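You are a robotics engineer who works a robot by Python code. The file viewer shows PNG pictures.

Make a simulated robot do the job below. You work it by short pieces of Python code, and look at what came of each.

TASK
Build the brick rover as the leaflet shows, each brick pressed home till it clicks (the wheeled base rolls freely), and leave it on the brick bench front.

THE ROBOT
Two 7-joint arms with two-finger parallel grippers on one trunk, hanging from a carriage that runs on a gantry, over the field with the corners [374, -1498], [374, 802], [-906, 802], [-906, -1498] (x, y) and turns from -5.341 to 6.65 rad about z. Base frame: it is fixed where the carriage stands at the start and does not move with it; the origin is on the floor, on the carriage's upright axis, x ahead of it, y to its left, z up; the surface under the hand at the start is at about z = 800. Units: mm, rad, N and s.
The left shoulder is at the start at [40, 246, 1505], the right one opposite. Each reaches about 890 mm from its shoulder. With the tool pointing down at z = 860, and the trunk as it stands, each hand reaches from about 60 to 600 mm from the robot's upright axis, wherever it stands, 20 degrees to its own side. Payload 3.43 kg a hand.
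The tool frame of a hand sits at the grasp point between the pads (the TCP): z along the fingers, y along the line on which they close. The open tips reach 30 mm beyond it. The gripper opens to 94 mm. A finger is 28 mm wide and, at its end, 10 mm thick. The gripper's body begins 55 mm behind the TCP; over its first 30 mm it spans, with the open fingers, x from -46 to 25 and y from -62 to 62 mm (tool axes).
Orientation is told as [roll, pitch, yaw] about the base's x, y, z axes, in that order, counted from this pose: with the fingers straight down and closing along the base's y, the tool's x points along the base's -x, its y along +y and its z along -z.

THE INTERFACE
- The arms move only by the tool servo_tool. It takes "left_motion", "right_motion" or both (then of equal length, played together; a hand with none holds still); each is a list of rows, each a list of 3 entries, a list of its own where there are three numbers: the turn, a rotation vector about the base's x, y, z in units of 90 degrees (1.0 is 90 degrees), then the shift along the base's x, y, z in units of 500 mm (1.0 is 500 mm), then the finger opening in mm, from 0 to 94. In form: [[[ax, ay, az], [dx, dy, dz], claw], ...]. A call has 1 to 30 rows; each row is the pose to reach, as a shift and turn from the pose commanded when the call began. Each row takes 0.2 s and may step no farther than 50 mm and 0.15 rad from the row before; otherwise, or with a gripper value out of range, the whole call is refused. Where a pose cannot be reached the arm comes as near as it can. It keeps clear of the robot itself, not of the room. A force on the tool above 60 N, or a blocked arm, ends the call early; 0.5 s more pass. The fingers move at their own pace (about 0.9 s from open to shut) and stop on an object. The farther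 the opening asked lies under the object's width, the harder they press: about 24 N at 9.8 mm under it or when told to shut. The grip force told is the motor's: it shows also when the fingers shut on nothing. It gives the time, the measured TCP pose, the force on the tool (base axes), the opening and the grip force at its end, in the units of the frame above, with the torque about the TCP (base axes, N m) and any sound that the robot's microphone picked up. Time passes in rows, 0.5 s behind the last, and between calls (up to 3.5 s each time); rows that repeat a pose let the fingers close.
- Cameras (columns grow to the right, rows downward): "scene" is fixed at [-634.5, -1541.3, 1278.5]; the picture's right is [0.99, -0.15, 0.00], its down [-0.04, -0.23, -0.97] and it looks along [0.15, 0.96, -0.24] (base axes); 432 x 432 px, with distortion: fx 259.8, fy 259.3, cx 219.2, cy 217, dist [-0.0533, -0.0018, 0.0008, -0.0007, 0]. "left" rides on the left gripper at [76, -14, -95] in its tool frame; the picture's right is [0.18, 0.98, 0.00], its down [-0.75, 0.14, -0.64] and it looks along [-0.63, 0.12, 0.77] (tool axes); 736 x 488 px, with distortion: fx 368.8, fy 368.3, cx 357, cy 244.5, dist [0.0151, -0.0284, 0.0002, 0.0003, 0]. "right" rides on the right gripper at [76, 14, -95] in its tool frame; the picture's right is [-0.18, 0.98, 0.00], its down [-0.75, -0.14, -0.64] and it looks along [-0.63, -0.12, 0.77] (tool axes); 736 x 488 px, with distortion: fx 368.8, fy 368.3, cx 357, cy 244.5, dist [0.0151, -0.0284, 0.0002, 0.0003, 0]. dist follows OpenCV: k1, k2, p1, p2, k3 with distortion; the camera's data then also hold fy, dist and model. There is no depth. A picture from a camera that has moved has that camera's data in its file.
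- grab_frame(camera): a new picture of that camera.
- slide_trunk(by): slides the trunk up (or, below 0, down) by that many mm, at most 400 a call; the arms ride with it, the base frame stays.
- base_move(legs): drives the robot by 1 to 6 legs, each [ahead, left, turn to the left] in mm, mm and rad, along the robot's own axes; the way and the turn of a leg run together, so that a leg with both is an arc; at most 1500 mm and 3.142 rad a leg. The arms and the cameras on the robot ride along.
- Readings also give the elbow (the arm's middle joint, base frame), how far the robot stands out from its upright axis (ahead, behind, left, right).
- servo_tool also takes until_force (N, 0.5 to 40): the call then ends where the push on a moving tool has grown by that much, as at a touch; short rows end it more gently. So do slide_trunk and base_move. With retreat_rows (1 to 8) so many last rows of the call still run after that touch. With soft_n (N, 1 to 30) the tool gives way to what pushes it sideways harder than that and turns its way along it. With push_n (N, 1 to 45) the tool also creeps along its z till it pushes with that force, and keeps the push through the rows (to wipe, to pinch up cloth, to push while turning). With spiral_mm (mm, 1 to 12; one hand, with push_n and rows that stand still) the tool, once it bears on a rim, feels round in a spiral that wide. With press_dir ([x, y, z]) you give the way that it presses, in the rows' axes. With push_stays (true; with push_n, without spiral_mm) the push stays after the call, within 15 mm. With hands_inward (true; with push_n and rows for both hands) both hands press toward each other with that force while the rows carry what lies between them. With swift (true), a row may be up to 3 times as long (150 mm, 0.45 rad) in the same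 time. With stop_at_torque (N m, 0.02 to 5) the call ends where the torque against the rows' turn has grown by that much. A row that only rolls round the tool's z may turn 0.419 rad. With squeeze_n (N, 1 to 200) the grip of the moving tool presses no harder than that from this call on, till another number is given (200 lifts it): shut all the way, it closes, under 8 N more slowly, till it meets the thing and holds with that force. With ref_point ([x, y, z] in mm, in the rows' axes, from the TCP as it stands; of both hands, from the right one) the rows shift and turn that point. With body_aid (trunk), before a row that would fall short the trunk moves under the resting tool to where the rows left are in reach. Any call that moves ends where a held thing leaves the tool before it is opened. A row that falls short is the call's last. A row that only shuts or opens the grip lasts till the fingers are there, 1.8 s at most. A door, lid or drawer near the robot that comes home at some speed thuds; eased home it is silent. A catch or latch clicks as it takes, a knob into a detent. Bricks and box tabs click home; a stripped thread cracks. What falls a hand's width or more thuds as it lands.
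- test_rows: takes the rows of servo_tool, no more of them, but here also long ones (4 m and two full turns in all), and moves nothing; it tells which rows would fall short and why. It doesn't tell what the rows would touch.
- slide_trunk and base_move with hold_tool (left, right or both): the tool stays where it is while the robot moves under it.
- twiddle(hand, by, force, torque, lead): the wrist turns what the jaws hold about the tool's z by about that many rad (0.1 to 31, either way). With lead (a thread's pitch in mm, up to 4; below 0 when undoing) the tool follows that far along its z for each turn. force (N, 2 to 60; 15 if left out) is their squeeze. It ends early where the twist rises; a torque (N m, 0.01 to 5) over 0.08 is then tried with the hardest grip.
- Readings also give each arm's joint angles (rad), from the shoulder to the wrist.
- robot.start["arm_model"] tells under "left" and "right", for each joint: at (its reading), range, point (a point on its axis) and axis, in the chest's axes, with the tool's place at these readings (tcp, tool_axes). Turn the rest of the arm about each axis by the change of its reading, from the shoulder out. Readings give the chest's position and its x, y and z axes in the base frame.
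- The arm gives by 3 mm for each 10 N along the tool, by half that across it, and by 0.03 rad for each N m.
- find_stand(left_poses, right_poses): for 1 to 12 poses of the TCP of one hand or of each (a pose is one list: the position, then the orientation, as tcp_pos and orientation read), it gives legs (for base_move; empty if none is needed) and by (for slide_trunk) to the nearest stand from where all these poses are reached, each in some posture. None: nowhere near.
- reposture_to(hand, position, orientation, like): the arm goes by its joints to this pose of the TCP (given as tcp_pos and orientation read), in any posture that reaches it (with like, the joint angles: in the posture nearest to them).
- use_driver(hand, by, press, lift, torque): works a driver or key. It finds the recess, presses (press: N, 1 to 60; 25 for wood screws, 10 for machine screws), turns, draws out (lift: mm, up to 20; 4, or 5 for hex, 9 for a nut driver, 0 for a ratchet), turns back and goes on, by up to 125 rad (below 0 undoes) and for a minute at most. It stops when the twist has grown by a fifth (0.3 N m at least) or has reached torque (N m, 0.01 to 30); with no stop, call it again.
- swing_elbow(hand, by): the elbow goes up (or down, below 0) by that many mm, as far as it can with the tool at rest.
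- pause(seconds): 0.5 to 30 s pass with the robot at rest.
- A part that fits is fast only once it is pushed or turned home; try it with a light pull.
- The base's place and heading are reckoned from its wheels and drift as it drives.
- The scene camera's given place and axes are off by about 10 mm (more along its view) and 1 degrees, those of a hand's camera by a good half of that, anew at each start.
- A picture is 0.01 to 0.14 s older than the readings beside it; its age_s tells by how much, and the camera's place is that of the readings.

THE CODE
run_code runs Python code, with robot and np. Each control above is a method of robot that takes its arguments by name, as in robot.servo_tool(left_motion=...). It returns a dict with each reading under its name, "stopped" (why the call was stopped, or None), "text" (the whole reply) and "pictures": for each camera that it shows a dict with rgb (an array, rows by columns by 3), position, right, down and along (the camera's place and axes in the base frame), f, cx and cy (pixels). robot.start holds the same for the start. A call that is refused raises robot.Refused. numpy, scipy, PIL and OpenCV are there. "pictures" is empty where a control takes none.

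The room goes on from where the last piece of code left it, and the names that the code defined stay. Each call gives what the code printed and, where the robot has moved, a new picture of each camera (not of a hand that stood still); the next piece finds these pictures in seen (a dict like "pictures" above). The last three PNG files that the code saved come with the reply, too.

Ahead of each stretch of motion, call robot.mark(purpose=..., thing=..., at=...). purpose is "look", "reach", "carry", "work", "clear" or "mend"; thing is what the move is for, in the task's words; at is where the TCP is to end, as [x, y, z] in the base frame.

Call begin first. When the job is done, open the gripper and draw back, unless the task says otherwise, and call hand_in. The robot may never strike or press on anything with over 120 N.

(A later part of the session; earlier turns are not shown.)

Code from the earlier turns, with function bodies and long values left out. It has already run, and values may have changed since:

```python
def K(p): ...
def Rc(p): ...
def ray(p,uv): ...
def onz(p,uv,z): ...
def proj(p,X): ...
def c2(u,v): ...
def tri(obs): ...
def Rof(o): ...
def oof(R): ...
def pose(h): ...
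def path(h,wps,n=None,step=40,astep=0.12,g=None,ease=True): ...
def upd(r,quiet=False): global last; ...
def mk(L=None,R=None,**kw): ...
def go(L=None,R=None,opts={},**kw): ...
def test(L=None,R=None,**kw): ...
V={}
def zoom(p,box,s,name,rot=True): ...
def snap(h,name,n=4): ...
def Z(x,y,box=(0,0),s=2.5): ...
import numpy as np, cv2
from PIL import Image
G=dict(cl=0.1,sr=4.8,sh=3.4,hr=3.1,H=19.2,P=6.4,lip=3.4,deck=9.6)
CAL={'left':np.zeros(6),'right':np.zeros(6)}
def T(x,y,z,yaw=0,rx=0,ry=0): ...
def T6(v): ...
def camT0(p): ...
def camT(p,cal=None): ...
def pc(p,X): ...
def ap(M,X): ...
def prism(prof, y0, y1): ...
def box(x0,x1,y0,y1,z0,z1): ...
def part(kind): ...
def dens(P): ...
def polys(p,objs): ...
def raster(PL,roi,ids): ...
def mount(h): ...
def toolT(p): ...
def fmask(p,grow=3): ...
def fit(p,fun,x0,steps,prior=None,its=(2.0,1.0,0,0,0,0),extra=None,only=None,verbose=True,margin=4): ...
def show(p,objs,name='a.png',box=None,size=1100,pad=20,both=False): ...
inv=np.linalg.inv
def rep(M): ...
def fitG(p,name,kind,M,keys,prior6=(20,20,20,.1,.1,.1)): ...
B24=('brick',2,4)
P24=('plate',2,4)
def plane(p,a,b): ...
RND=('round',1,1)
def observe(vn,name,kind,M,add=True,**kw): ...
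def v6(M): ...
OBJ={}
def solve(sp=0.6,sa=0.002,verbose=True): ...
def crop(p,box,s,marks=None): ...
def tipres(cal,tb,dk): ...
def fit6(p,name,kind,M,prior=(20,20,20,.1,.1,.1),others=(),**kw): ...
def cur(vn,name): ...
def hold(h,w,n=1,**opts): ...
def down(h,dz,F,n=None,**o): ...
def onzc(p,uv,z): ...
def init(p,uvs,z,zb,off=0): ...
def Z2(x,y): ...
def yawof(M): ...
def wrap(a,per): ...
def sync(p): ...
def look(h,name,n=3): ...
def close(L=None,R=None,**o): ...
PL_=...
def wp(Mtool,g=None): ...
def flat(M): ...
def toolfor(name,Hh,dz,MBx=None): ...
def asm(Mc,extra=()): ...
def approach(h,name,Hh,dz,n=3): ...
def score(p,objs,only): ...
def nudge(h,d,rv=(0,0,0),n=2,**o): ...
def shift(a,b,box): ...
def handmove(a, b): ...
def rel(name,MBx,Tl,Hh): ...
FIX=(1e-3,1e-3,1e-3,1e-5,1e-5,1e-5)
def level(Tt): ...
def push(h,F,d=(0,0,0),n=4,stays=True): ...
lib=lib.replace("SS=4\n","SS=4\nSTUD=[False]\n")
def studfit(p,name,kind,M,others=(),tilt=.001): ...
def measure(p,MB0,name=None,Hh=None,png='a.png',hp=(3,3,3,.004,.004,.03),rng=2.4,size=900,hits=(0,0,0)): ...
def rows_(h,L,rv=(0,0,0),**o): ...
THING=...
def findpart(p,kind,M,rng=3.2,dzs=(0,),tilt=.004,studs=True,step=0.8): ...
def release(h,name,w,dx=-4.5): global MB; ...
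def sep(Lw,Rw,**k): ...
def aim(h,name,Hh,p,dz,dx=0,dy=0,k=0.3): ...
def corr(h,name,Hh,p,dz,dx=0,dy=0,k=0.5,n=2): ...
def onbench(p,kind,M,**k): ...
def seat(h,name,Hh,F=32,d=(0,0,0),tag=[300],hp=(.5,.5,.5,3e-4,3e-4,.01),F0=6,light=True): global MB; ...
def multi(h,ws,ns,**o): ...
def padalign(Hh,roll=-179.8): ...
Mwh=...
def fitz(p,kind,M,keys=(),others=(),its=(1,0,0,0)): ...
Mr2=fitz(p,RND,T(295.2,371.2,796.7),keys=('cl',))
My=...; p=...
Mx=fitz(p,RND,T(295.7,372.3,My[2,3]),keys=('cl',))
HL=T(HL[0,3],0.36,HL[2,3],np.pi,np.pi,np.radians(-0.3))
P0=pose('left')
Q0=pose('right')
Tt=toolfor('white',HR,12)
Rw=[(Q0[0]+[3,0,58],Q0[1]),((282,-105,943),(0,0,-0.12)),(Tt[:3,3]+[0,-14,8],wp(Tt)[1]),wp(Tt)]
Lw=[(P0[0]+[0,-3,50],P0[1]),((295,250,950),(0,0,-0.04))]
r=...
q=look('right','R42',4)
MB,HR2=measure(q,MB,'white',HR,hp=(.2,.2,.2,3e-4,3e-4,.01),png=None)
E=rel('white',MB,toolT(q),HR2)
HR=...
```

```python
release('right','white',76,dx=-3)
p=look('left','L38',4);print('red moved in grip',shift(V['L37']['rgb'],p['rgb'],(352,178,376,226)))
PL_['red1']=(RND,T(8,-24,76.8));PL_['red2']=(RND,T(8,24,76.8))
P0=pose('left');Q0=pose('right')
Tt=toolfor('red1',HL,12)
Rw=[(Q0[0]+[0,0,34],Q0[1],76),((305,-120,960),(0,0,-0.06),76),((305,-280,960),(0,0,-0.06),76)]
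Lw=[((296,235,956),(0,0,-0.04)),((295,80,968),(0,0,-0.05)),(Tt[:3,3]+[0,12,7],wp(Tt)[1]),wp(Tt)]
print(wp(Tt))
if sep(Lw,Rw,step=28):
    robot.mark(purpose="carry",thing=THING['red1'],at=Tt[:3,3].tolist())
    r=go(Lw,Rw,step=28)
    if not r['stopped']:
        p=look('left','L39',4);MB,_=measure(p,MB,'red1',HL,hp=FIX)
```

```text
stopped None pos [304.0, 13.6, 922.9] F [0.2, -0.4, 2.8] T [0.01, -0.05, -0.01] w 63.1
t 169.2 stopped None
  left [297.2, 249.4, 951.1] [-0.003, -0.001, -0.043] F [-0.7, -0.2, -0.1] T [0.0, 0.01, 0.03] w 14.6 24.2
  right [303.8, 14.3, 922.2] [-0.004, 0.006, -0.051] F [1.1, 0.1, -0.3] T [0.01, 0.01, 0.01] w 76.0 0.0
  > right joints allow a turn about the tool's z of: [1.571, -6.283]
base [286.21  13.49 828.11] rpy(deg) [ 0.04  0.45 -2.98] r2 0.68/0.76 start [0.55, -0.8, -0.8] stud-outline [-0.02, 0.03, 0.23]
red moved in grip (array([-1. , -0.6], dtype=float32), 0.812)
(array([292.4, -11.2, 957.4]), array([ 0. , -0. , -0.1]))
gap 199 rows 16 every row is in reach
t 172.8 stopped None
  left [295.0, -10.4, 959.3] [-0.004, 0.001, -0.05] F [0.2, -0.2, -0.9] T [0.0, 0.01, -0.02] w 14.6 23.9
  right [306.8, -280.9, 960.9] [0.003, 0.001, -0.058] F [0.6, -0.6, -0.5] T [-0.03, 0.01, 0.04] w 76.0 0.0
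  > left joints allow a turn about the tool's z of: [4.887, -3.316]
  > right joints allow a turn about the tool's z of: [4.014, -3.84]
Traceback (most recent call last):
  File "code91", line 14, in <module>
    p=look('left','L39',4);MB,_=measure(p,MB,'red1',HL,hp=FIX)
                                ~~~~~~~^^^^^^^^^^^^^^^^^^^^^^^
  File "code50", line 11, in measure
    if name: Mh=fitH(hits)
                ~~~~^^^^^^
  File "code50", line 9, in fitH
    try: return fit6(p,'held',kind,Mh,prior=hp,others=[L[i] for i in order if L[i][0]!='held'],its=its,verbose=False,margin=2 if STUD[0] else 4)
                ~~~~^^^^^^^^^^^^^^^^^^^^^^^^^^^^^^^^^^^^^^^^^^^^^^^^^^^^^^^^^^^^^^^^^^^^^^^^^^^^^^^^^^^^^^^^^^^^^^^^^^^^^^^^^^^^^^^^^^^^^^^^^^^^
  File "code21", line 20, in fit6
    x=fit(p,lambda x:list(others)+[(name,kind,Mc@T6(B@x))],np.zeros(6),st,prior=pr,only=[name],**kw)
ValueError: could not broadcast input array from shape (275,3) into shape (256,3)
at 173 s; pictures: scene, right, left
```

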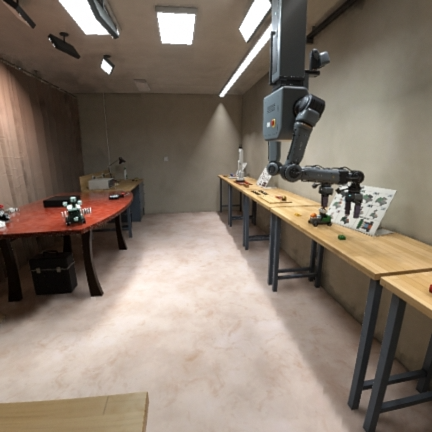

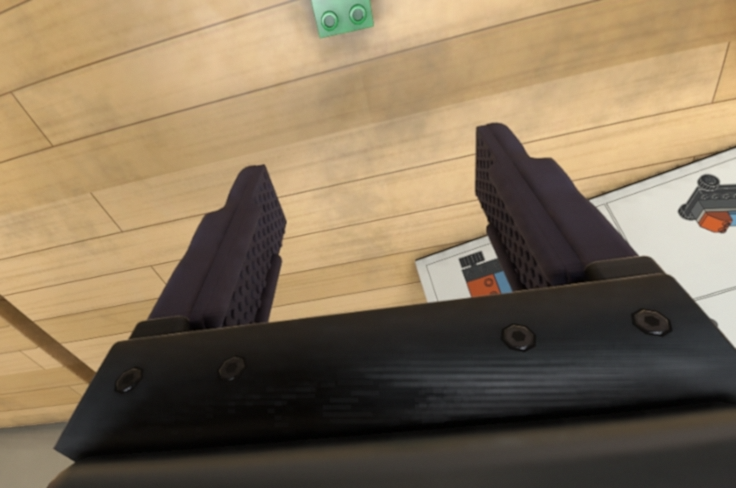

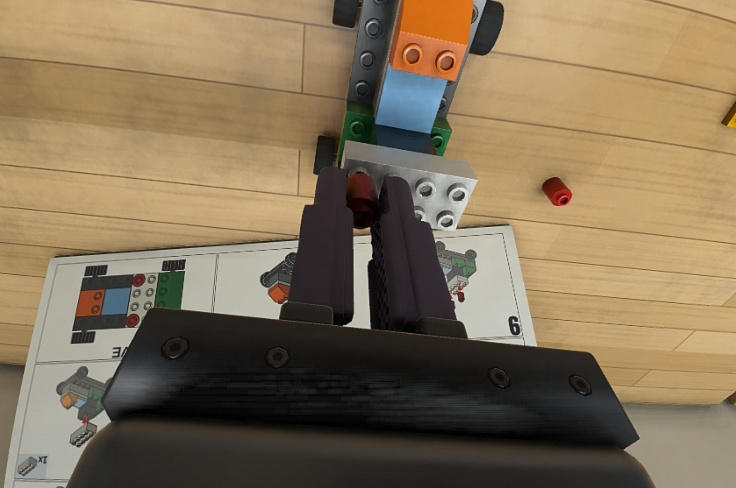

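```python
lib=lib.replace("        if len(st):\n","        if len(st) and name not in NOSTUD:\n").replace("STUD=[False]\n","STUD=[False]\nNOSTUD={'grey','g1','wplate','bk1','bk2'}\n")
_G=dict(G);_C={k:v.copy() for k,v in CAL.items()};exec(lib);G.update(_G);CAL.update(_C)
p=V['L39'];MB,_=measure(p,MB,'red1',HL,hp=FIX,size=1300)
C=inv(camT(p));order,L=asm(C@MB);oth=[L[i] for i in order]
Mx=fitz(p,RND,toolT(p)@HL,keys=('cl',),others=oth);print(rep(inv(toolT(p))@Mx))
Image.fromarray(np.concatenate([crop(V[k],(335,160,395,240),9) for k in('L37','L38','L39')],1)).save('b.png')
```

```text
base [287.53  13.94 828.51] rpy(deg) [-0.04  0.09 -2.63] r2 0.62/0.77 start [0.53, 1.6, 0.8] stud-outline [0.03, -0.09, 0.21]
held in tool [-0.3   0.36 40.29] rpy(deg) [180.   -0.3 180. ] r2 0.53
held vs target (base axes) [ 0.    0.31 11.84] rpy(deg) [-0.2   0.21 -0.16]
fitz [0.05, -0.33, 0.07] r2 0.57
[-0.35  0.03 40.29] rpy(deg) [180.   -0.3 180. ]
at 173 s; pictures: a.png, b.png
```

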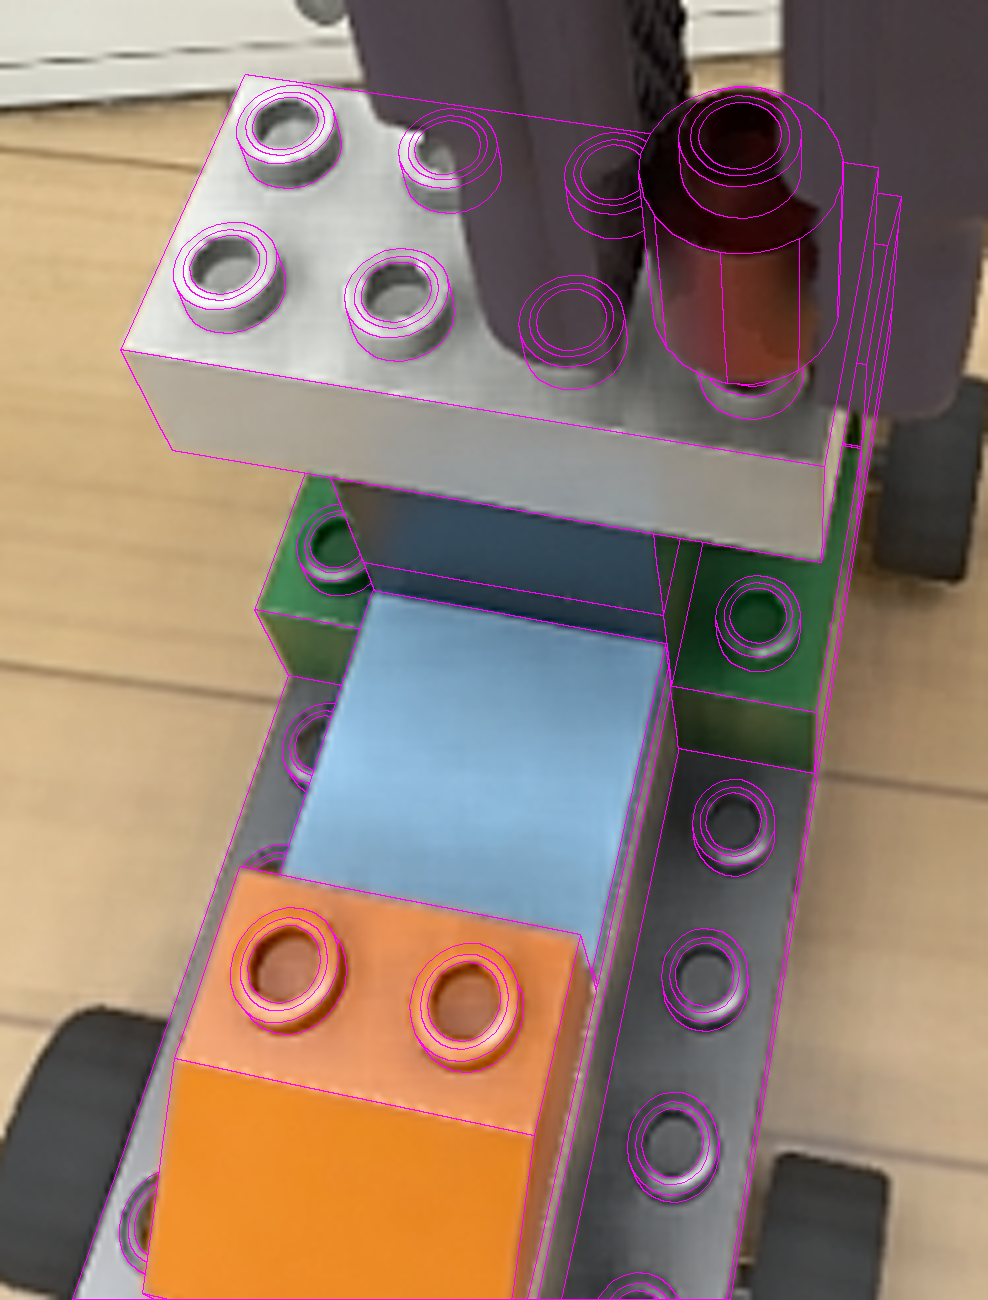

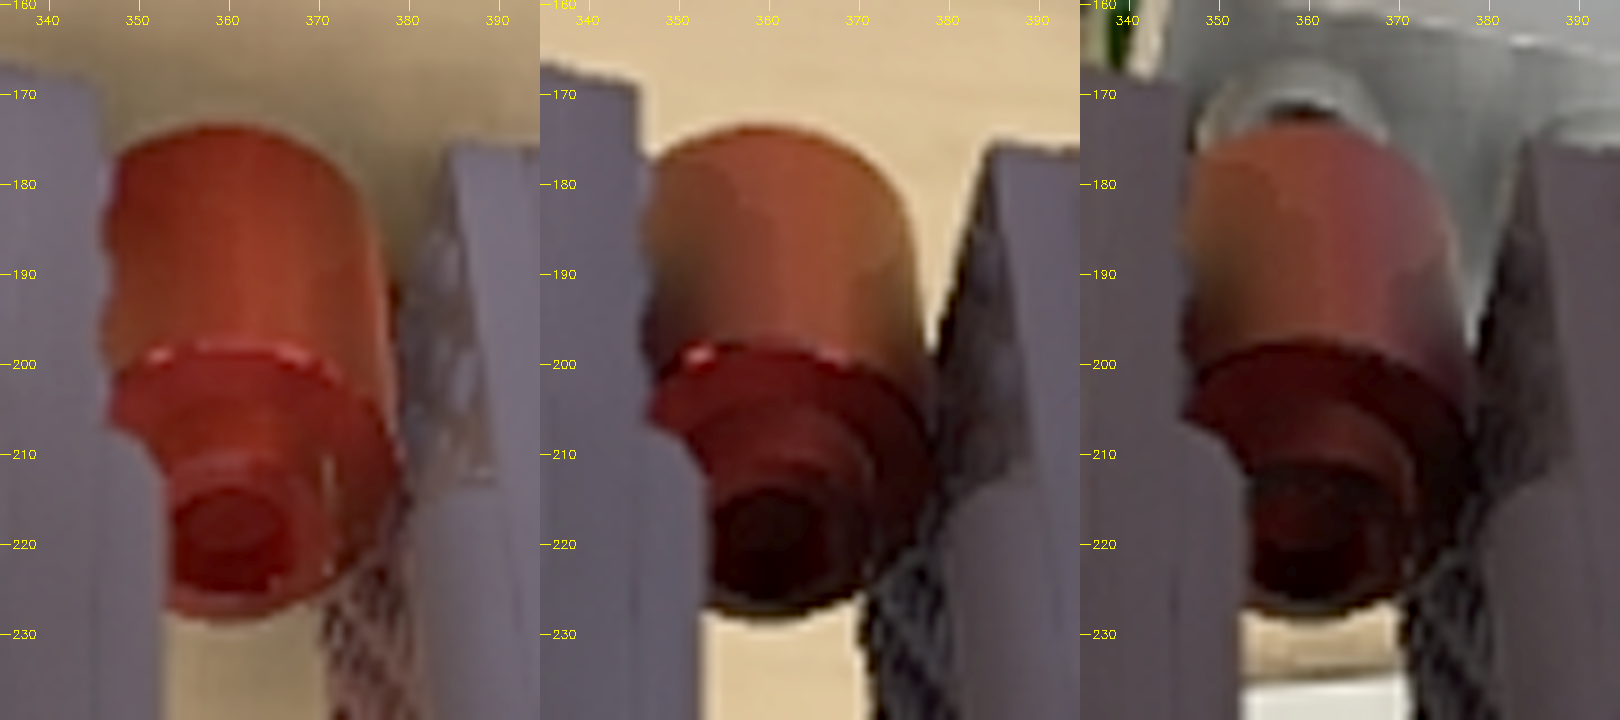

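```python
HL=T(-0.32,0.25,40.29,np.pi,np.pi,np.radians(-0.3))
def aimr(h,name,Hh,p,dz,dx=0,dy=0):
    Tl=toolT(p);d=(MB@T(dx,dy,dz)@PL_[name][1])[:3,3]-(Tl@Hh)[:3,3];return d
d=aimr('left','red1',HL,p,5.5);print(d)
r=nudge('left',d,n=4)
p=look('left','L40',4);MB,_=measure(p,MB,'red1',HL,hp=FIX,png=None)
```

```text
[-0.  -0.2 -6.3]
stopped None pos [292.6, -11.3, 951.1] F [-0.2, -0.3, 0.0] T [0.01, 0.02, 0.01] w 14.6
base [286.23  12.59 828.31] rpy(deg) [-0.1   0.22 -2.66] r2 0.64/0.80 start [0.49, -0.8, -1.6] stud-outline [0.04, -0.04, 0.07]
held in tool [-0.32  0.25 40.29] rpy(deg) [180.   -0.3 180. ] r2 0.57
held vs target (base axes) [-0.05 -0.68  5.73] rpy(deg) [-0.3   0.14 -0.13]
at 174 s; pictures: scene, left
```

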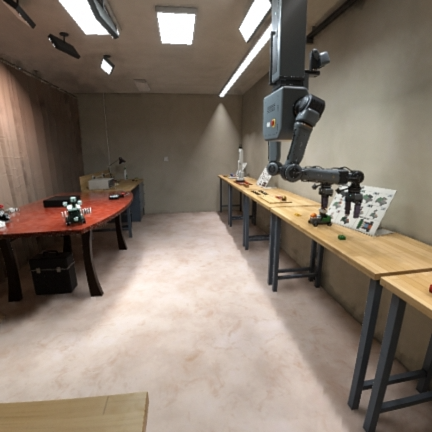

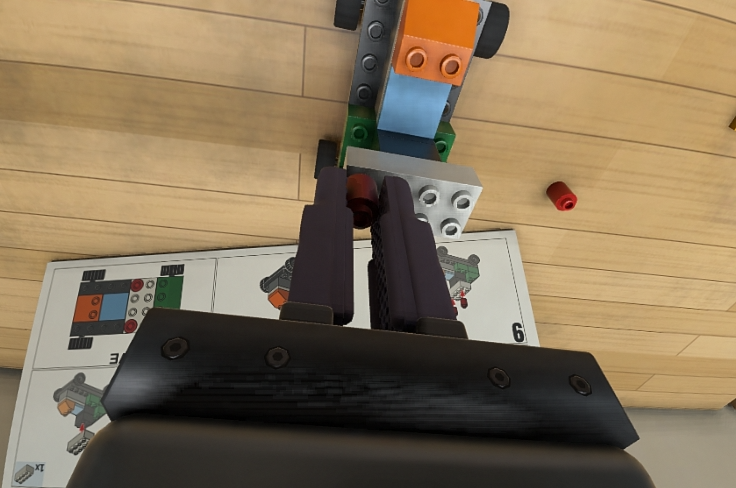

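```python
robot.mark(purpose="work",thing=THING['red1'],at=toolfor('red1',HL,0)[:3,3].tolist())
r=push('left',3,(0,0.7,0))
p=look('left','L41',4);MB,_=measure(p,MB,'red1',HL,hp=FIX,png=None)
```

```text
stopped None pos [293.4, -9.8, 948.2] F [-0.9, 0.2, 2.4] T [0.03, 0.02, 0.0] w 14.6
base [288.27  13.59 828.6 ] rpy(deg) [ 0.02  0.16 -2.88] r2 0.64/0.80 start [0.5, 2.4, 1.6] stud-outline [0.03, -0.06, 0.08]
held in tool [-0.32  0.25 40.29] rpy(deg) [180.   -0.3 180. ] r2 0.60
held vs target (base axes) [0.15 0.03 2.99] rpy(deg) [-0.27  0.14 -0.09]
at 175 s; pictures: scene
```

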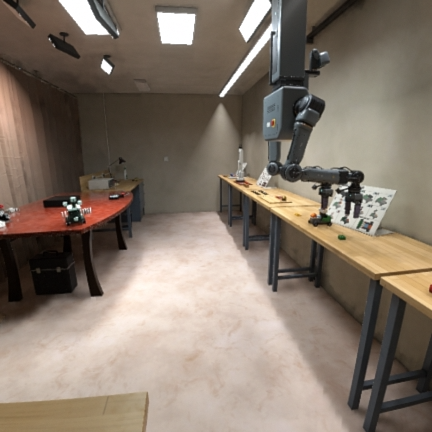

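```python
r=push('left',9,n=5)
p=look('left','L42',4);MB,_=measure(p,MB,'red1',HL,hp=FIX)
```

```text
stopped None pos [295.2, -11.4, 946.7] F [-0.2, 1.0, 9.9] T [0.08, 0.02, -0.04] w 14.6
  > heard: click
base [287.66  14.14 828.38] rpy(deg) [ 0.1   0.13 -2.8 ] r2 0.63/0.80 start [0.48, -0.8, 0.8] stud-outline [0.11, -0.04, 0.07]
held in tool [-0.32  0.25 40.29] rpy(deg) [180.   -0.3 180. ] r2 0.57
held vs target (base axes) [ 0.17  0.01 -0.1 ] rpy(deg) [-0.3   0.13 -0.06]
at 177 s; pictures: scene, left, a.png
```

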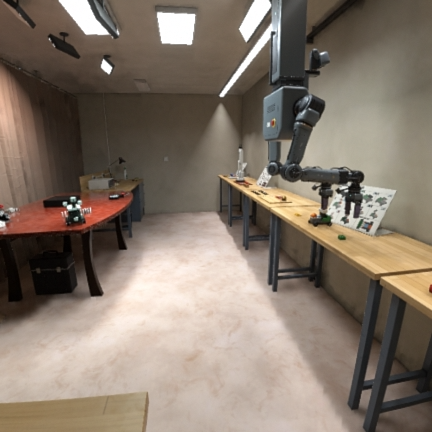

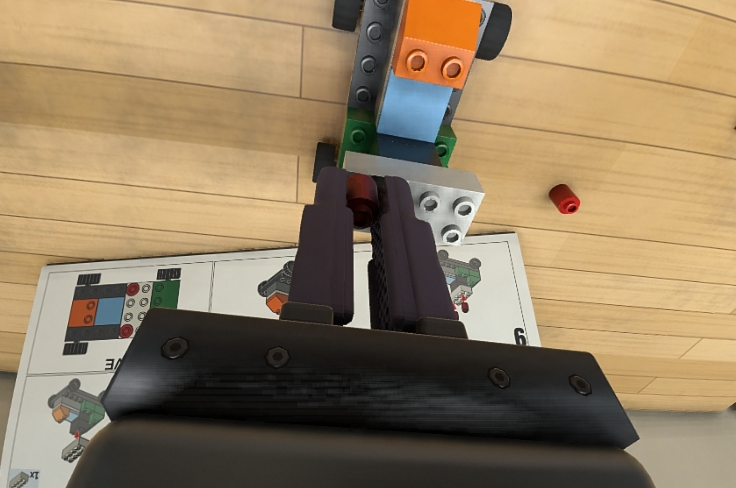

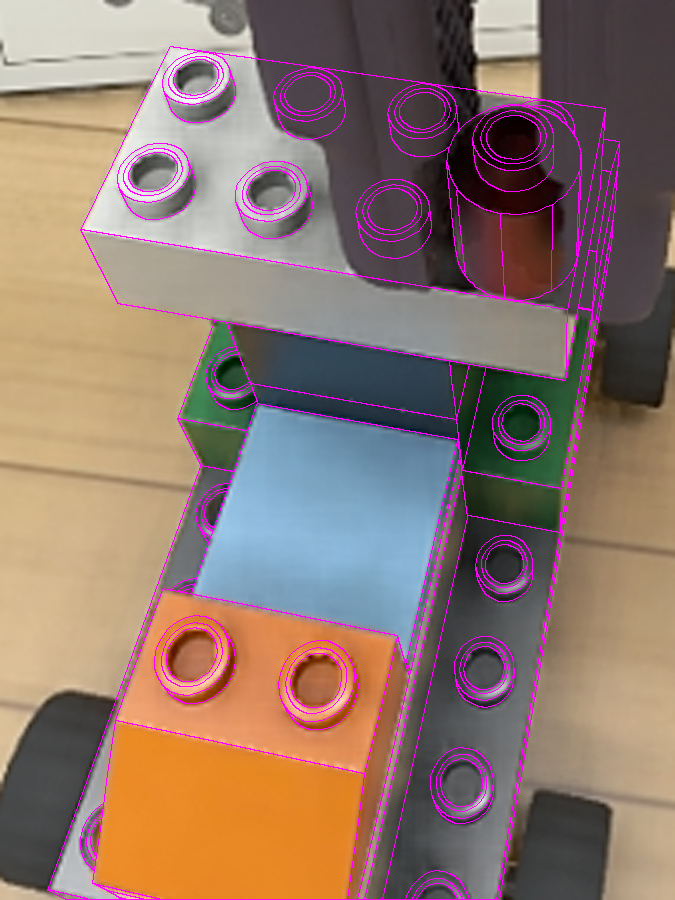

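```python
release('left','red1',30,dx=-1)
rd=OBJ['red1']
P0=pose('left')
Lw=[(P0[0]+[0,0,30],P0[1],30),((312,75,972),(0,0,-0.04),31),((338,148,915),(0,0,-0.02),32),((rd[0,3],rd[1,3],866),(0,0,0),32)]
a=mk(Lw,None,step=25);print([np.round(P0[0]+np.array(l_[1])*500).tolist() for l_ in a['left_motion']])
t=robot.test_rows(**a)['text'];print(t)
if t.startswith('every'):
    robot.mark(purpose="reach",thing=THING['red2'],at=[rd[0,3],rd[1,3],837])
    r=go(Lw,step=25)
    if not r['stopped']:
        p=look('left','L43',4);Mr1,_=onbench(p,RND,rd);Mr1=fitz(p,RND,T(Mr1[0,3]-0.45*(796.5-Mr1[2,3]),Mr1[1,3],796.5),keys=('cl',));print(rep(inv(toolT(p))@Mr1))
```

```text
stopped None pos [293.7, -10.2, 946.5] F [0.1, -0.8, 2.5] T [0.01, -0.05, -0.02] w 14.6
t 178.7 stopped None
  left [294.1, -10.4, 946.3] [0.003, 0.0, -0.051] F [0.6, -0.5, -0.3] T [0.0, -0.02, -0.01] w 30.3 0.1
  right [306.3, -281.4, 962.6] [0.001, 0.001, -0.058] F [-0.8, -0.1, -1.1] T [0.0, 0.02, 0.0] w 76.0 0.1
  > left joints allow a turn about the tool's z of: [4.887, -3.491]
base [285.89  13.52 829.02] rpy(deg) [ 0.02  0.28 -2.68] r2 0.60/0.73 start [0.44, 0.0, -0.8] stud-outline [0.04, -0.01, -0.1]
[[292.0, -11.0, 963.0], [292.0, -11.0, 975.0], [294.0, -5.0, 975.0], [298.0, 14.0, 975.0], [303.0, 41.0, 974.0], [310.0, 67.0, 973.0], [316.0, 87.0, 969.0], [323.0, 108.0, 959.0], [329.0, 127.0, 945.0], [335.0, 141.0, 929.0], [338.0, 149.0, 913.0], [340.0, 153.0, 897.0], [342.0, 156.0, 881.0], [343.0, 157.0, 866.0]]
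every row is in reach
t 182.0 stopped None
  left [342.9, 157.0, 866.4] [-0.005, 0.007, -0.01] F [0.2, 0.4, 0.8] T [0.01, 0.01, 0.0] w 31.8 0.0
  right [304.4, -280.3, 962.4] [0.001, 0.001, -0.058] F [-0.7, -0.6, -0.1] T [-0.01, 0.0, -0.03] w 76.0 0.0
  > left joints allow a turn about the tool's z of: [5.76, -1.396]
found [343.89 157.11 793.37] rpy(deg) [-0.    0.   -1.19] start [0.52, -0.0, -0.0, 0.0] r2 0.71/0.71 stud-outline [0.0, 0.0, 0.0]
 outline [-1.31  0.34 72.13] rpy(deg) [-179.72    0.32 -179.36]
fitz [-0.26, -0.34, 0.21] r2 0.71
[ 0.37 -0.03 69.01] rpy(deg) [-179.73    0.33  179.46]
at 182 s; pictures: scene, left
```

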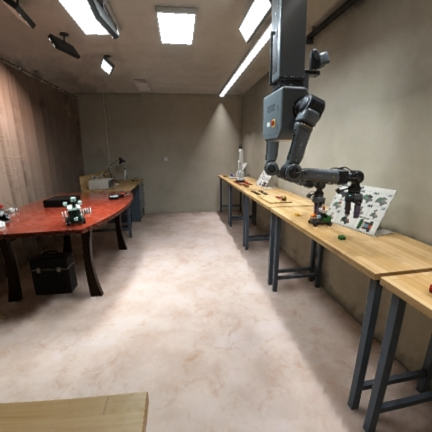

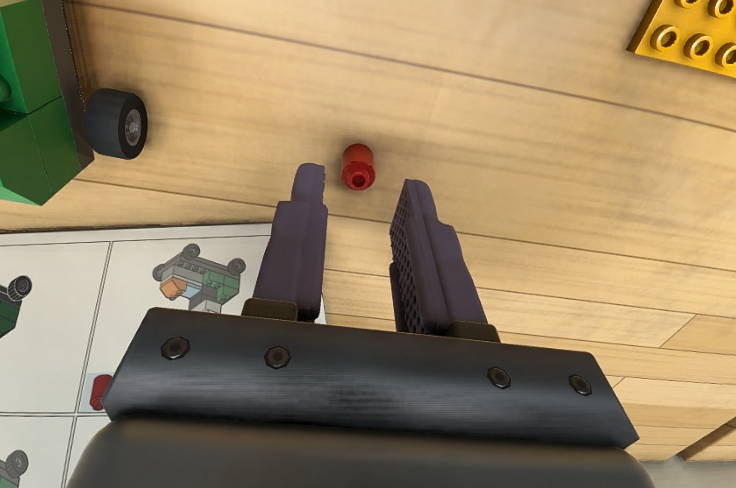

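```python
r=go([((Mr1[0,3]+0.3,Mr1[1,3],795.8+40.5),(0,0,0),26)],step=12)
if not r['stopped']:
    r=close(L=0)
    p=look('left','L44',5)
    Mx=findpart(p,RND,T(Mr1[0,3],Mr1[1,3],795),tilt=3e-4);Hf=inv(toolT(p))@Mx;print(rep(Hf),rep(toolT(p)))
    show(p,[('w',RND,inv(camT(p))@Mx)],'b.png',size=600,both=True)
    try:
        My=findpart(p,P24,OBJ['yel'],tilt=3e-4,rng=3.2);print('bench',rep(My))
    except Exception as e: print(e)
```

```text
t 183.4 stopped None
  left [344.7, 155.9, 837.2] [0.0, -0.004, 0.007] F [0.0, 0.0, 0.0] T [-0.01, 0.0, -0.03] w 26.3 0.0
  right [304.6, -280.4, 962.5] [0.001, 0.001, -0.058] F [-1.2, -0.3, -0.2] T [-0.01, 0.01, 0.02] w 76.0 0.2
  > left joints allow a turn about the tool's z of: [5.76, -1.047]
t 184.2 stopped None
  left [344.9, 158.2, 838.3] [0.0, -0.004, 0.007] F [0.7, -0.6, -0.2] T [-0.01, 0.0, -0.01] w 14.6 24.1
  right [304.6, -280.3, 962.4] [0.001, 0.001, -0.058] F [-0.7, 0.6, 0.0] T [0.02, -0.02, 0.0] w 76.0 0.1
  > left joints allow a turn about the tool's z of: [5.76, -1.047]
found [343.41 158.04 794.96] rpy(deg) [ 0.  0. -0.] start [0.44, 1.6, 1.6, 0.0] r2 0.60/0.60 stud-outline [0.0, 0.0, 0.0]
[ 0.18  0.6  42.2 ] rpy(deg) [-179.94   -0.14 -179.48] [343.5  157.49 837.17] rpy(deg) [-179.94    0.14 -179.48]
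found [257.14 295.24 792.67] rpy(deg) [0.   0.01 1.43] start [0.79, -0.8, 1.6, 0.0] r2 0.78/0.91 stud-outline [0.27, 3.03, -3.02]
bench [257.14 295.24 792.67] rpy(deg) [0.   0.01 1.43]
at 184 s; pictures: scene, left, b.png
```

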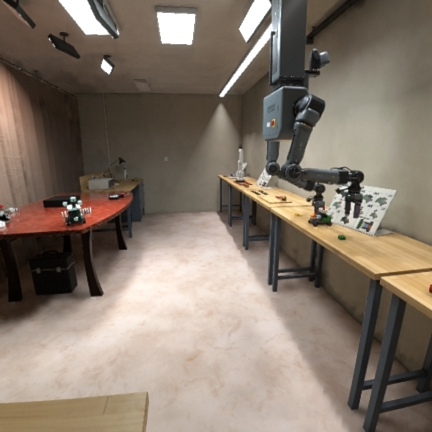

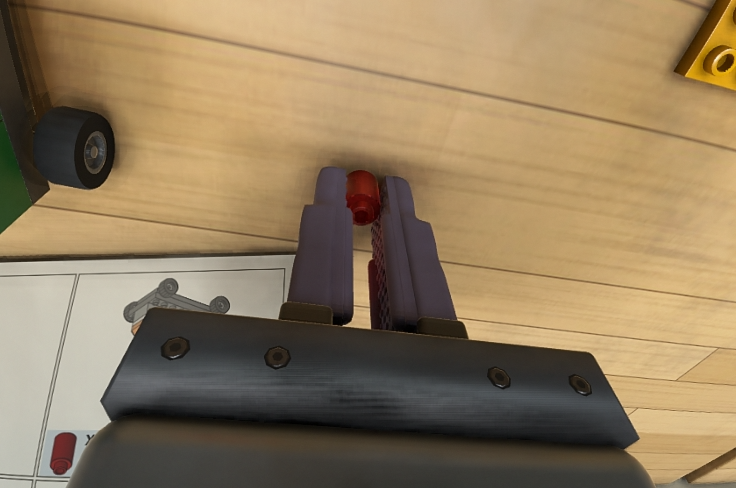

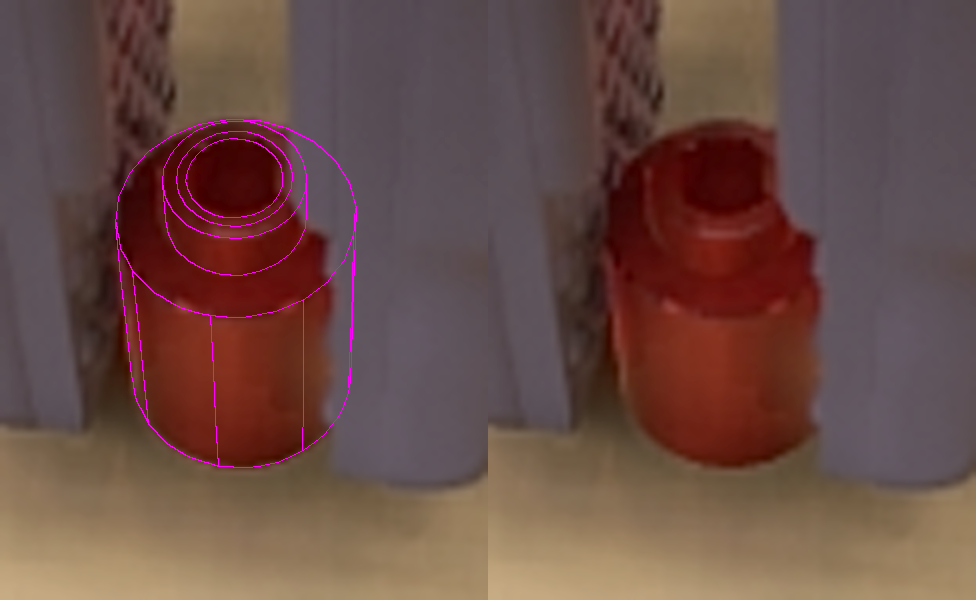

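```python
Mx=fitz(p,RND,toolT(p)@T(1.3,0.27,40.55,np.pi,np.pi,0),keys=('cl',));print(rep(inv(toolT(p))@Mx))
HL=T((inv(toolT(p))@Mx)[0,3],0.25,40.55,np.pi,np.pi,np.radians(-0.2))
P0=pose('left')
Tt=toolfor('red2',HL,12)
Lw=[(P0[0]+[-3,-2,55],P0[1]),((318,112,958),(0,0,-0.03)),(Tt[:3,3]+[2,12,8],wp(Tt)[1]),wp(Tt)]
a=mk(Lw,None,step=25);print([np.round(P0[0]+np.array(l_[1])*500).tolist() for l_ in a['left_motion']])
t=robot.test_rows(**a)['text'];print(t)
if t.startswith('every'):
    robot.mark(purpose="carry",thing=THING['red2'],at=Tt[:3,3].tolist())
    r=go(Lw,step=25)
    if not r['stopped']:
        p=look('left','L45',4);MB,_=measure(p,MB,'red2',HL,hp=FIX,size=1100)
```

```text
fitz [0.08, 0.05, 0.2] r2 0.62
[ 1.22  0.32 40.55] rpy(deg) [180.   0. 180.]
[[343.0, 157.0, 851.0], [342.0, 157.0, 868.0], [341.0, 156.0, 885.0], [339.0, 153.0, 904.0], [334.0, 145.0, 924.0], [327.0, 132.0, 944.0], [320.0, 117.0, 956.0], [314.0, 101.0, 961.0], [307.0, 81.0, 964.0], [301.0, 63.0, 965.0], [298.0, 48.0, 966.0], [296.0, 37.0, 958.0]]
every row is in reach
t 187.1 stopped None
  left [296.5, 35.2, 957.1] [0.0, -0.004, -0.05] F [0.0, -0.5, 0.1] T [-0.03, 0.01, 0.01] w 14.6 23.2
  right [304.7, -280.3, 962.5] [0.001, 0.001, -0.058] F [-0.1, 0.2, 0.2] T [0.0, 0.01, 0.0] w 76.0 0.1
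  > left joints allow a turn about the tool's z of: [4.712, -3.491]
base [286.94  14.14 829.22] rpy(deg) [-0.21  0.04 -2.7 ] r2 0.64/0.70 start [0.58, 1.6, 0.8] stud-outline [-0.01, -0.0, 0.09]
held in tool [ 1.22  0.25 40.55] rpy(deg) [180.   -0.2 180. ] r2 0.60
held vs target (base axes) [-0.89 -1.16 10.26] rpy(deg) [ 0.16 -0.18 -0.02]
at 187 s; pictures: scene, left, a.png
```

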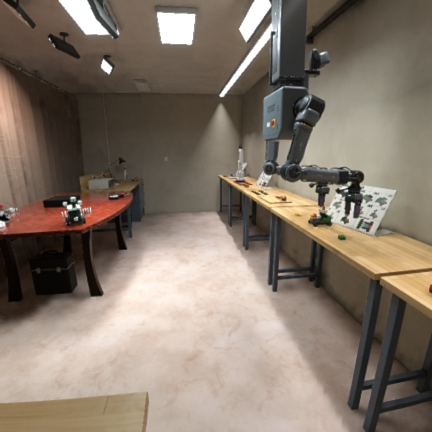

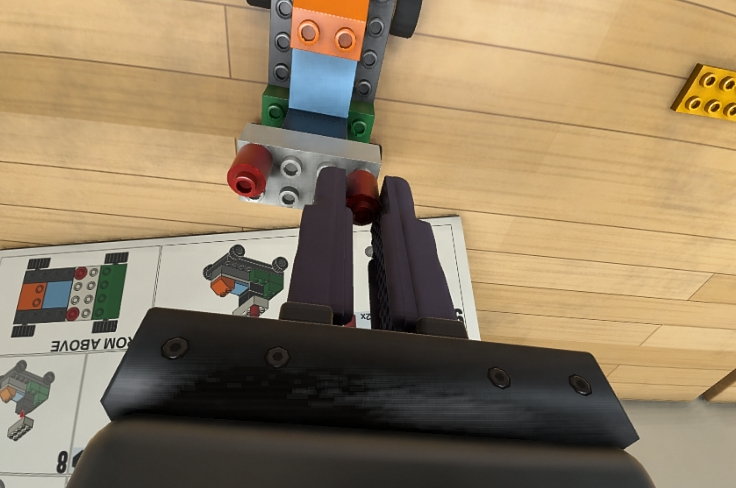

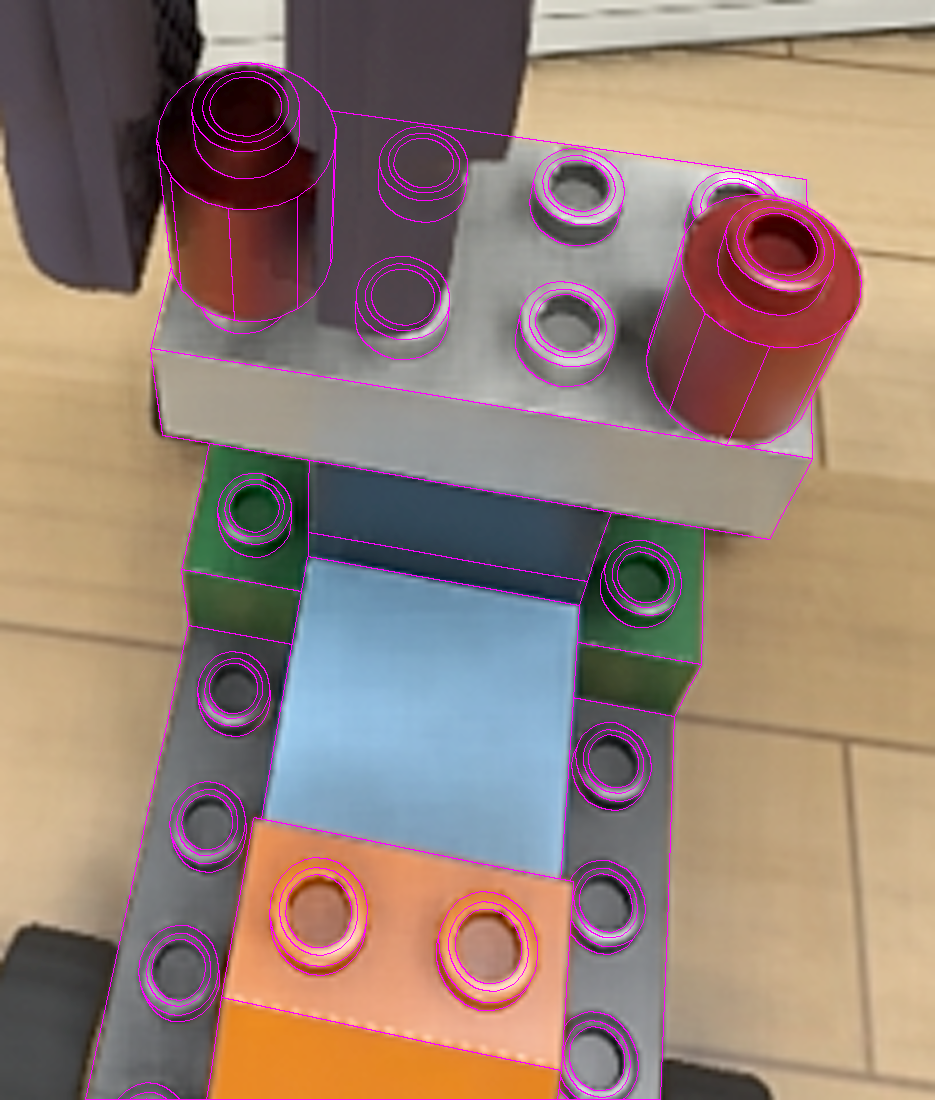

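```python
d=aimr('left','red2',HL,p,5.6);print(d)
r=nudge('left',d,n=4)
p=look('left','L46',4);MB,_=measure(p,MB,'red2',HL,hp=FIX,png=None)
E=rel('red2',MB,toolT(p),HL)
if np.abs(E[:2,3]).max()<0.8:
    robot.mark(purpose="work",thing=THING['red2'],at=toolfor('red2',HL,0)[:3,3].tolist())
    r=push('left',3,(0.1-E[0,3],-E[1,3],0))
    p=look('left','L47',4);MB,_=measure(p,MB,'red2',HL,hp=FIX,png=None)
    E=rel('red2',MB,toolT(p),HL)
    if E[2,3]<3.8 and abs(E[1,3])<0.33 and abs(E[0,3]+0.5*(E[2,3]-3.2))<0.5:
        r=push('left',9,n=5)
        p=look('left','L48',4);MB,_=measure(p,MB,'red2',HL,hp=FIX)
```

```text
[ 0.9  1.1 -4.7]
stopped None pos [295.0, 38.4, 952.4] F [0.1, -1.0, 0.1] T [0.01, 0.02, -0.06] w 14.6
base [286.65  14.55 828.67] rpy(deg) [-0.1   0.2  -2.79] r2 0.64/0.70 start [0.49, 0.0, 0.8] stud-outline [-0.0, -0.04, 0.05]
held in tool [ 1.22  0.25 40.55] rpy(deg) [ 180.    -0.2 -180. ] r2 0.55
held vs target (base axes) [-1.12 -0.24  5.56] rpy(deg) [ 0.11 -0.23 -0.07]
at 188 s; pictures: scene, left
```

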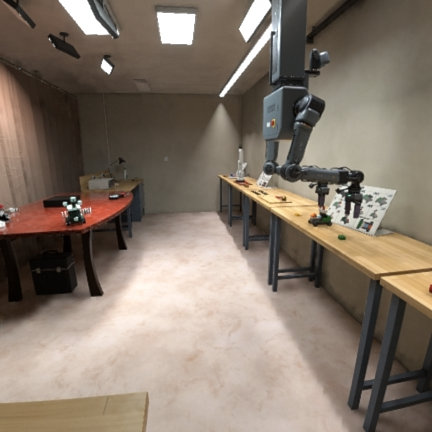

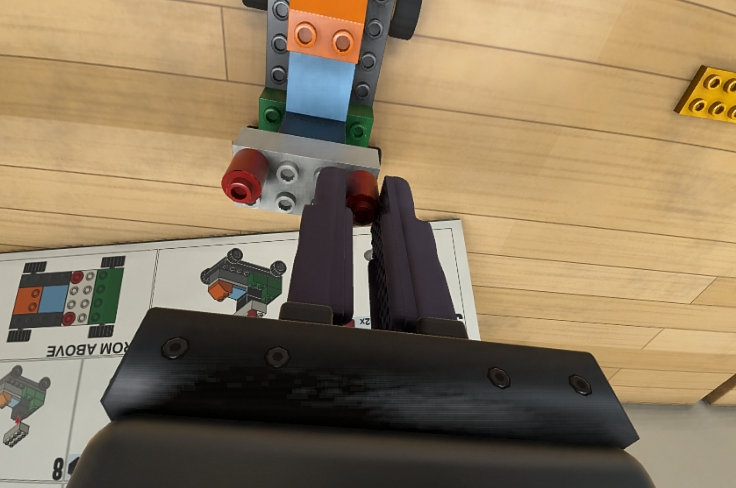

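```python
r=nudge('left',(1.1,0.15,-0.2),n=2)
p=look('left','L47',4);MB,_=measure(p,MB,'red2',HL,hp=FIX,png=None)
E=rel('red2',MB,toolT(p),HL)
if np.abs(E[:2,3]).max()<0.8:
    robot.mark(purpose="work",thing=THING['red2'],at=toolfor('red2',HL,0)[:3,3].tolist())
    r=push('left',3,(0.1-E[0,3],-E[1,3],0))
    p=look('left','L48',4);MB,_=measure(p,MB,'red2',HL,hp=FIX,png=None)
    E=rel('red2',MB,toolT(p),HL)
    if E[2,3]<3.8 and abs(E[1,3])<0.33 and abs(E[0,3]+0.5*(E[2,3]-3.2))<0.5:
        r=push('left',9,n=5)
        p=look('left','L49',4);MB,_=measure(p,MB,'red2',HL,hp=FIX)
```

```text
stopped None pos [299.0, 36.1, 951.5] F [0.0, 0.9, 0.4] T [-0.02, -0.03, 0.0] w 14.6
base [287.01  14.42 828.24] rpy(deg) [-0.06  0.06 -2.87] r2 0.66/0.73 start [0.51, 0.0, 0.0] stud-outline [0.03, -0.03, 0.01]
held in tool [ 1.22  0.25 40.55] rpy(deg) [ 180.    -0.2 -180. ] r2 0.59
held vs target (base axes) [0.03 0.59 4.45] rpy(deg) [ 0.06 -0.17 -0.09]
stopped None pos [298.5, 36.9, 948.4] F [0.8, 0.8, 3.2] T [0.0, 0.04, 0.03] w 14.6
base [288.53  13.55 828.87] rpy(deg) [-0.04  0.11 -2.84] r2 0.64/0.71 start [0.5, 2.4, -0.8] stud-outline [0.03, -0.03, -0.03]
held in tool [ 1.22  0.25 40.55] rpy(deg) [180.   -0.2 180. ] r2 0.44
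held vs target (base axes) [ 0.37 -0.01  2.73] rpy(deg) [ 0.09 -0.22 -0.04]
stopped None pos [298.4, 37.9, 945.8] F [-0.6, 2.8, 9.7] T [0.11, 0.06, -0.01] w 14.6
  > heard: click
base [287.61  13.55 830.15] rpy(deg) [-0.12  0.09 -2.75] r2 0.62/0.71 start [0.52, 0.0, 0.0] stud-outline [0.01, -0.01, -0.0]
held in tool [ 1.22  0.25 40.55] rpy(deg) [ 180.    -0.2 -180. ] r2 0.57
held vs target (base axes) [ 0.45 -0.03 -0.52] rpy(deg) [ 0.14 -0.2  -0.09]
at 191 s; pictures: scene, left, a.png
```

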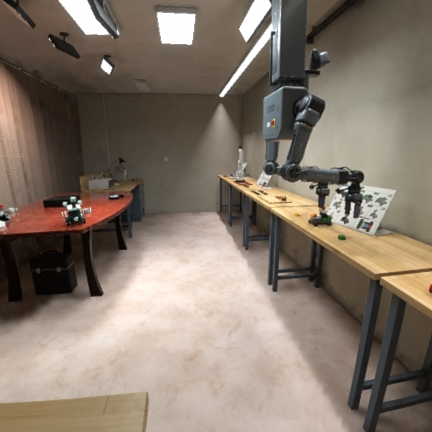

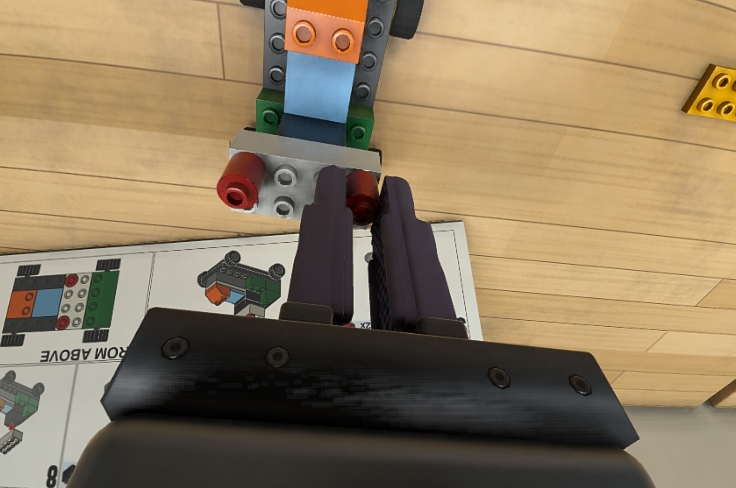

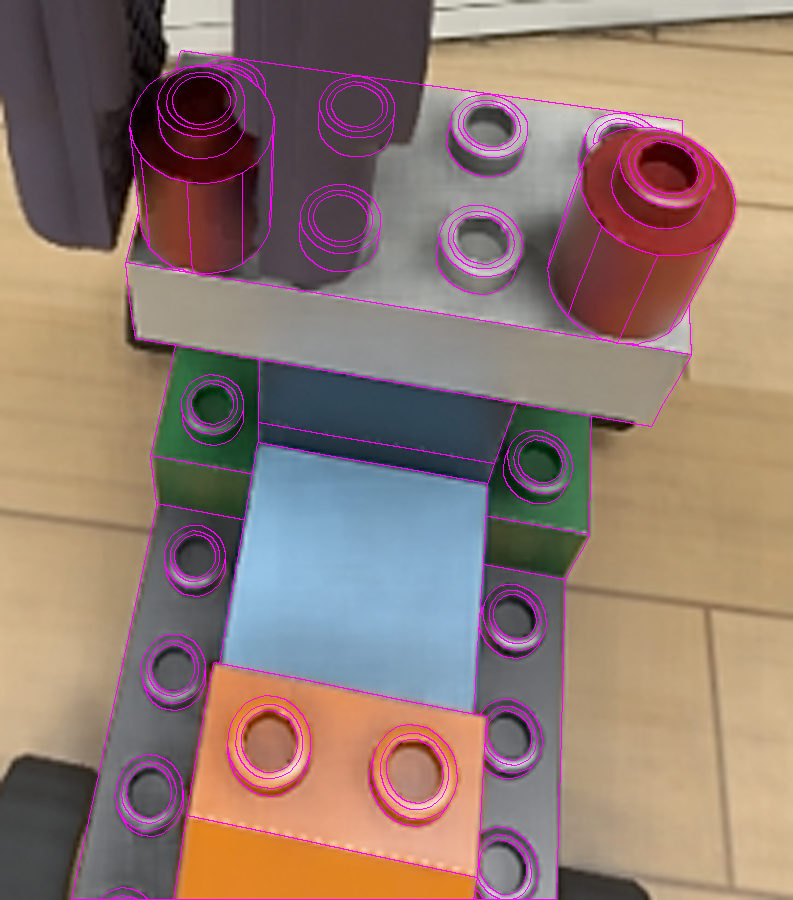

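```python
release('left','red2',30,dx=-1)
P0=pose('left')
Lw=[(P0[0]+[0,0,34],P0[1],30),((275,90,1005),(0,0,-0.15),70),((250,170,1010),(0,0,-0.55),94)]
t=robot.test_rows(**mk(Lw,None,step=25))['text'];print(t)
if t.startswith('every'):
    robot.mark(purpose="clear",thing="brick rover",at=[250,170,1010])
    r=go(Lw,step=25)
    p=look('left','L50',5)
    MBf=measure(p,MB,rng=4,size=1100)
    A=pc(p,ap(inv(camT(p))@MBf,[(x,y,z) for x in(-70,70) for y in(-50,50) for z in(-33,100)]))
    b=(max(int(A[:,0].min()),0),max(int(A[:,1].min()),0),min(int(A[:,0].max()),736),min(int(A[:,1].max()),488))
    Image.fromarray(p['rgb']).crop(b).resize(((b[2]-b[0])*5,(b[3]-b[1])*5),Image.BICUBIC).rotate(180).save('b.png')
```

```text
stopped None pos [299.0, 37.1, 945.1] F [0.8, -0.4, 2.9] T [-0.02, 0.06, -0.01] w 14.6
t 193.1 stopped None
  left [297.6, 36.9, 945.1] [0.0, -0.004, -0.049] F [0.2, -0.1, 0.3] T [-0.02, -0.02, 0.0] w 29.4 0.1
  right [304.9, -279.3, 962.5] [0.001, 0.001, -0.058] F [0.3, 0.4, -0.7] T [0.0, 0.04, -0.03] w 76.0 0.1
  > left joints allow a turn about the tool's z of: [4.887, -3.491]
base [287.51  13.12 828.48] rpy(deg) [-0.01  0.14 -2.76] r2 0.59/0.68 start [0.38, 0.8, 0.0] stud-outline [0.05, 0.02, -0.16]
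every row is in reach
t 195.6 stopped None
  left [250.4, 170.8, 1011.2] [0.0, -0.004, -0.55] F [-0.1, -0.3, -0.2] T [-0.01, -0.01, 0.01] w 92.2 0.0
  right [304.9, -279.6, 962.5] [0.001, 0.001, -0.058] F [-0.4, 0.3, 0.6] T [0.01, -0.02, 0.0] w 76.0 0.1
  > left joints allow a turn about the tool's z of: [2.967, -3.84]
base [286.67  13.07 826.97] rpy(deg) [ 0.11  0.02 -2.61] r2 0.60/0.90 start [0.5, -0.8, 0.8] stud-outline [0.13, -0.32, -0.61]
at 196 s; pictures: scene, left, a.png, b.png
```

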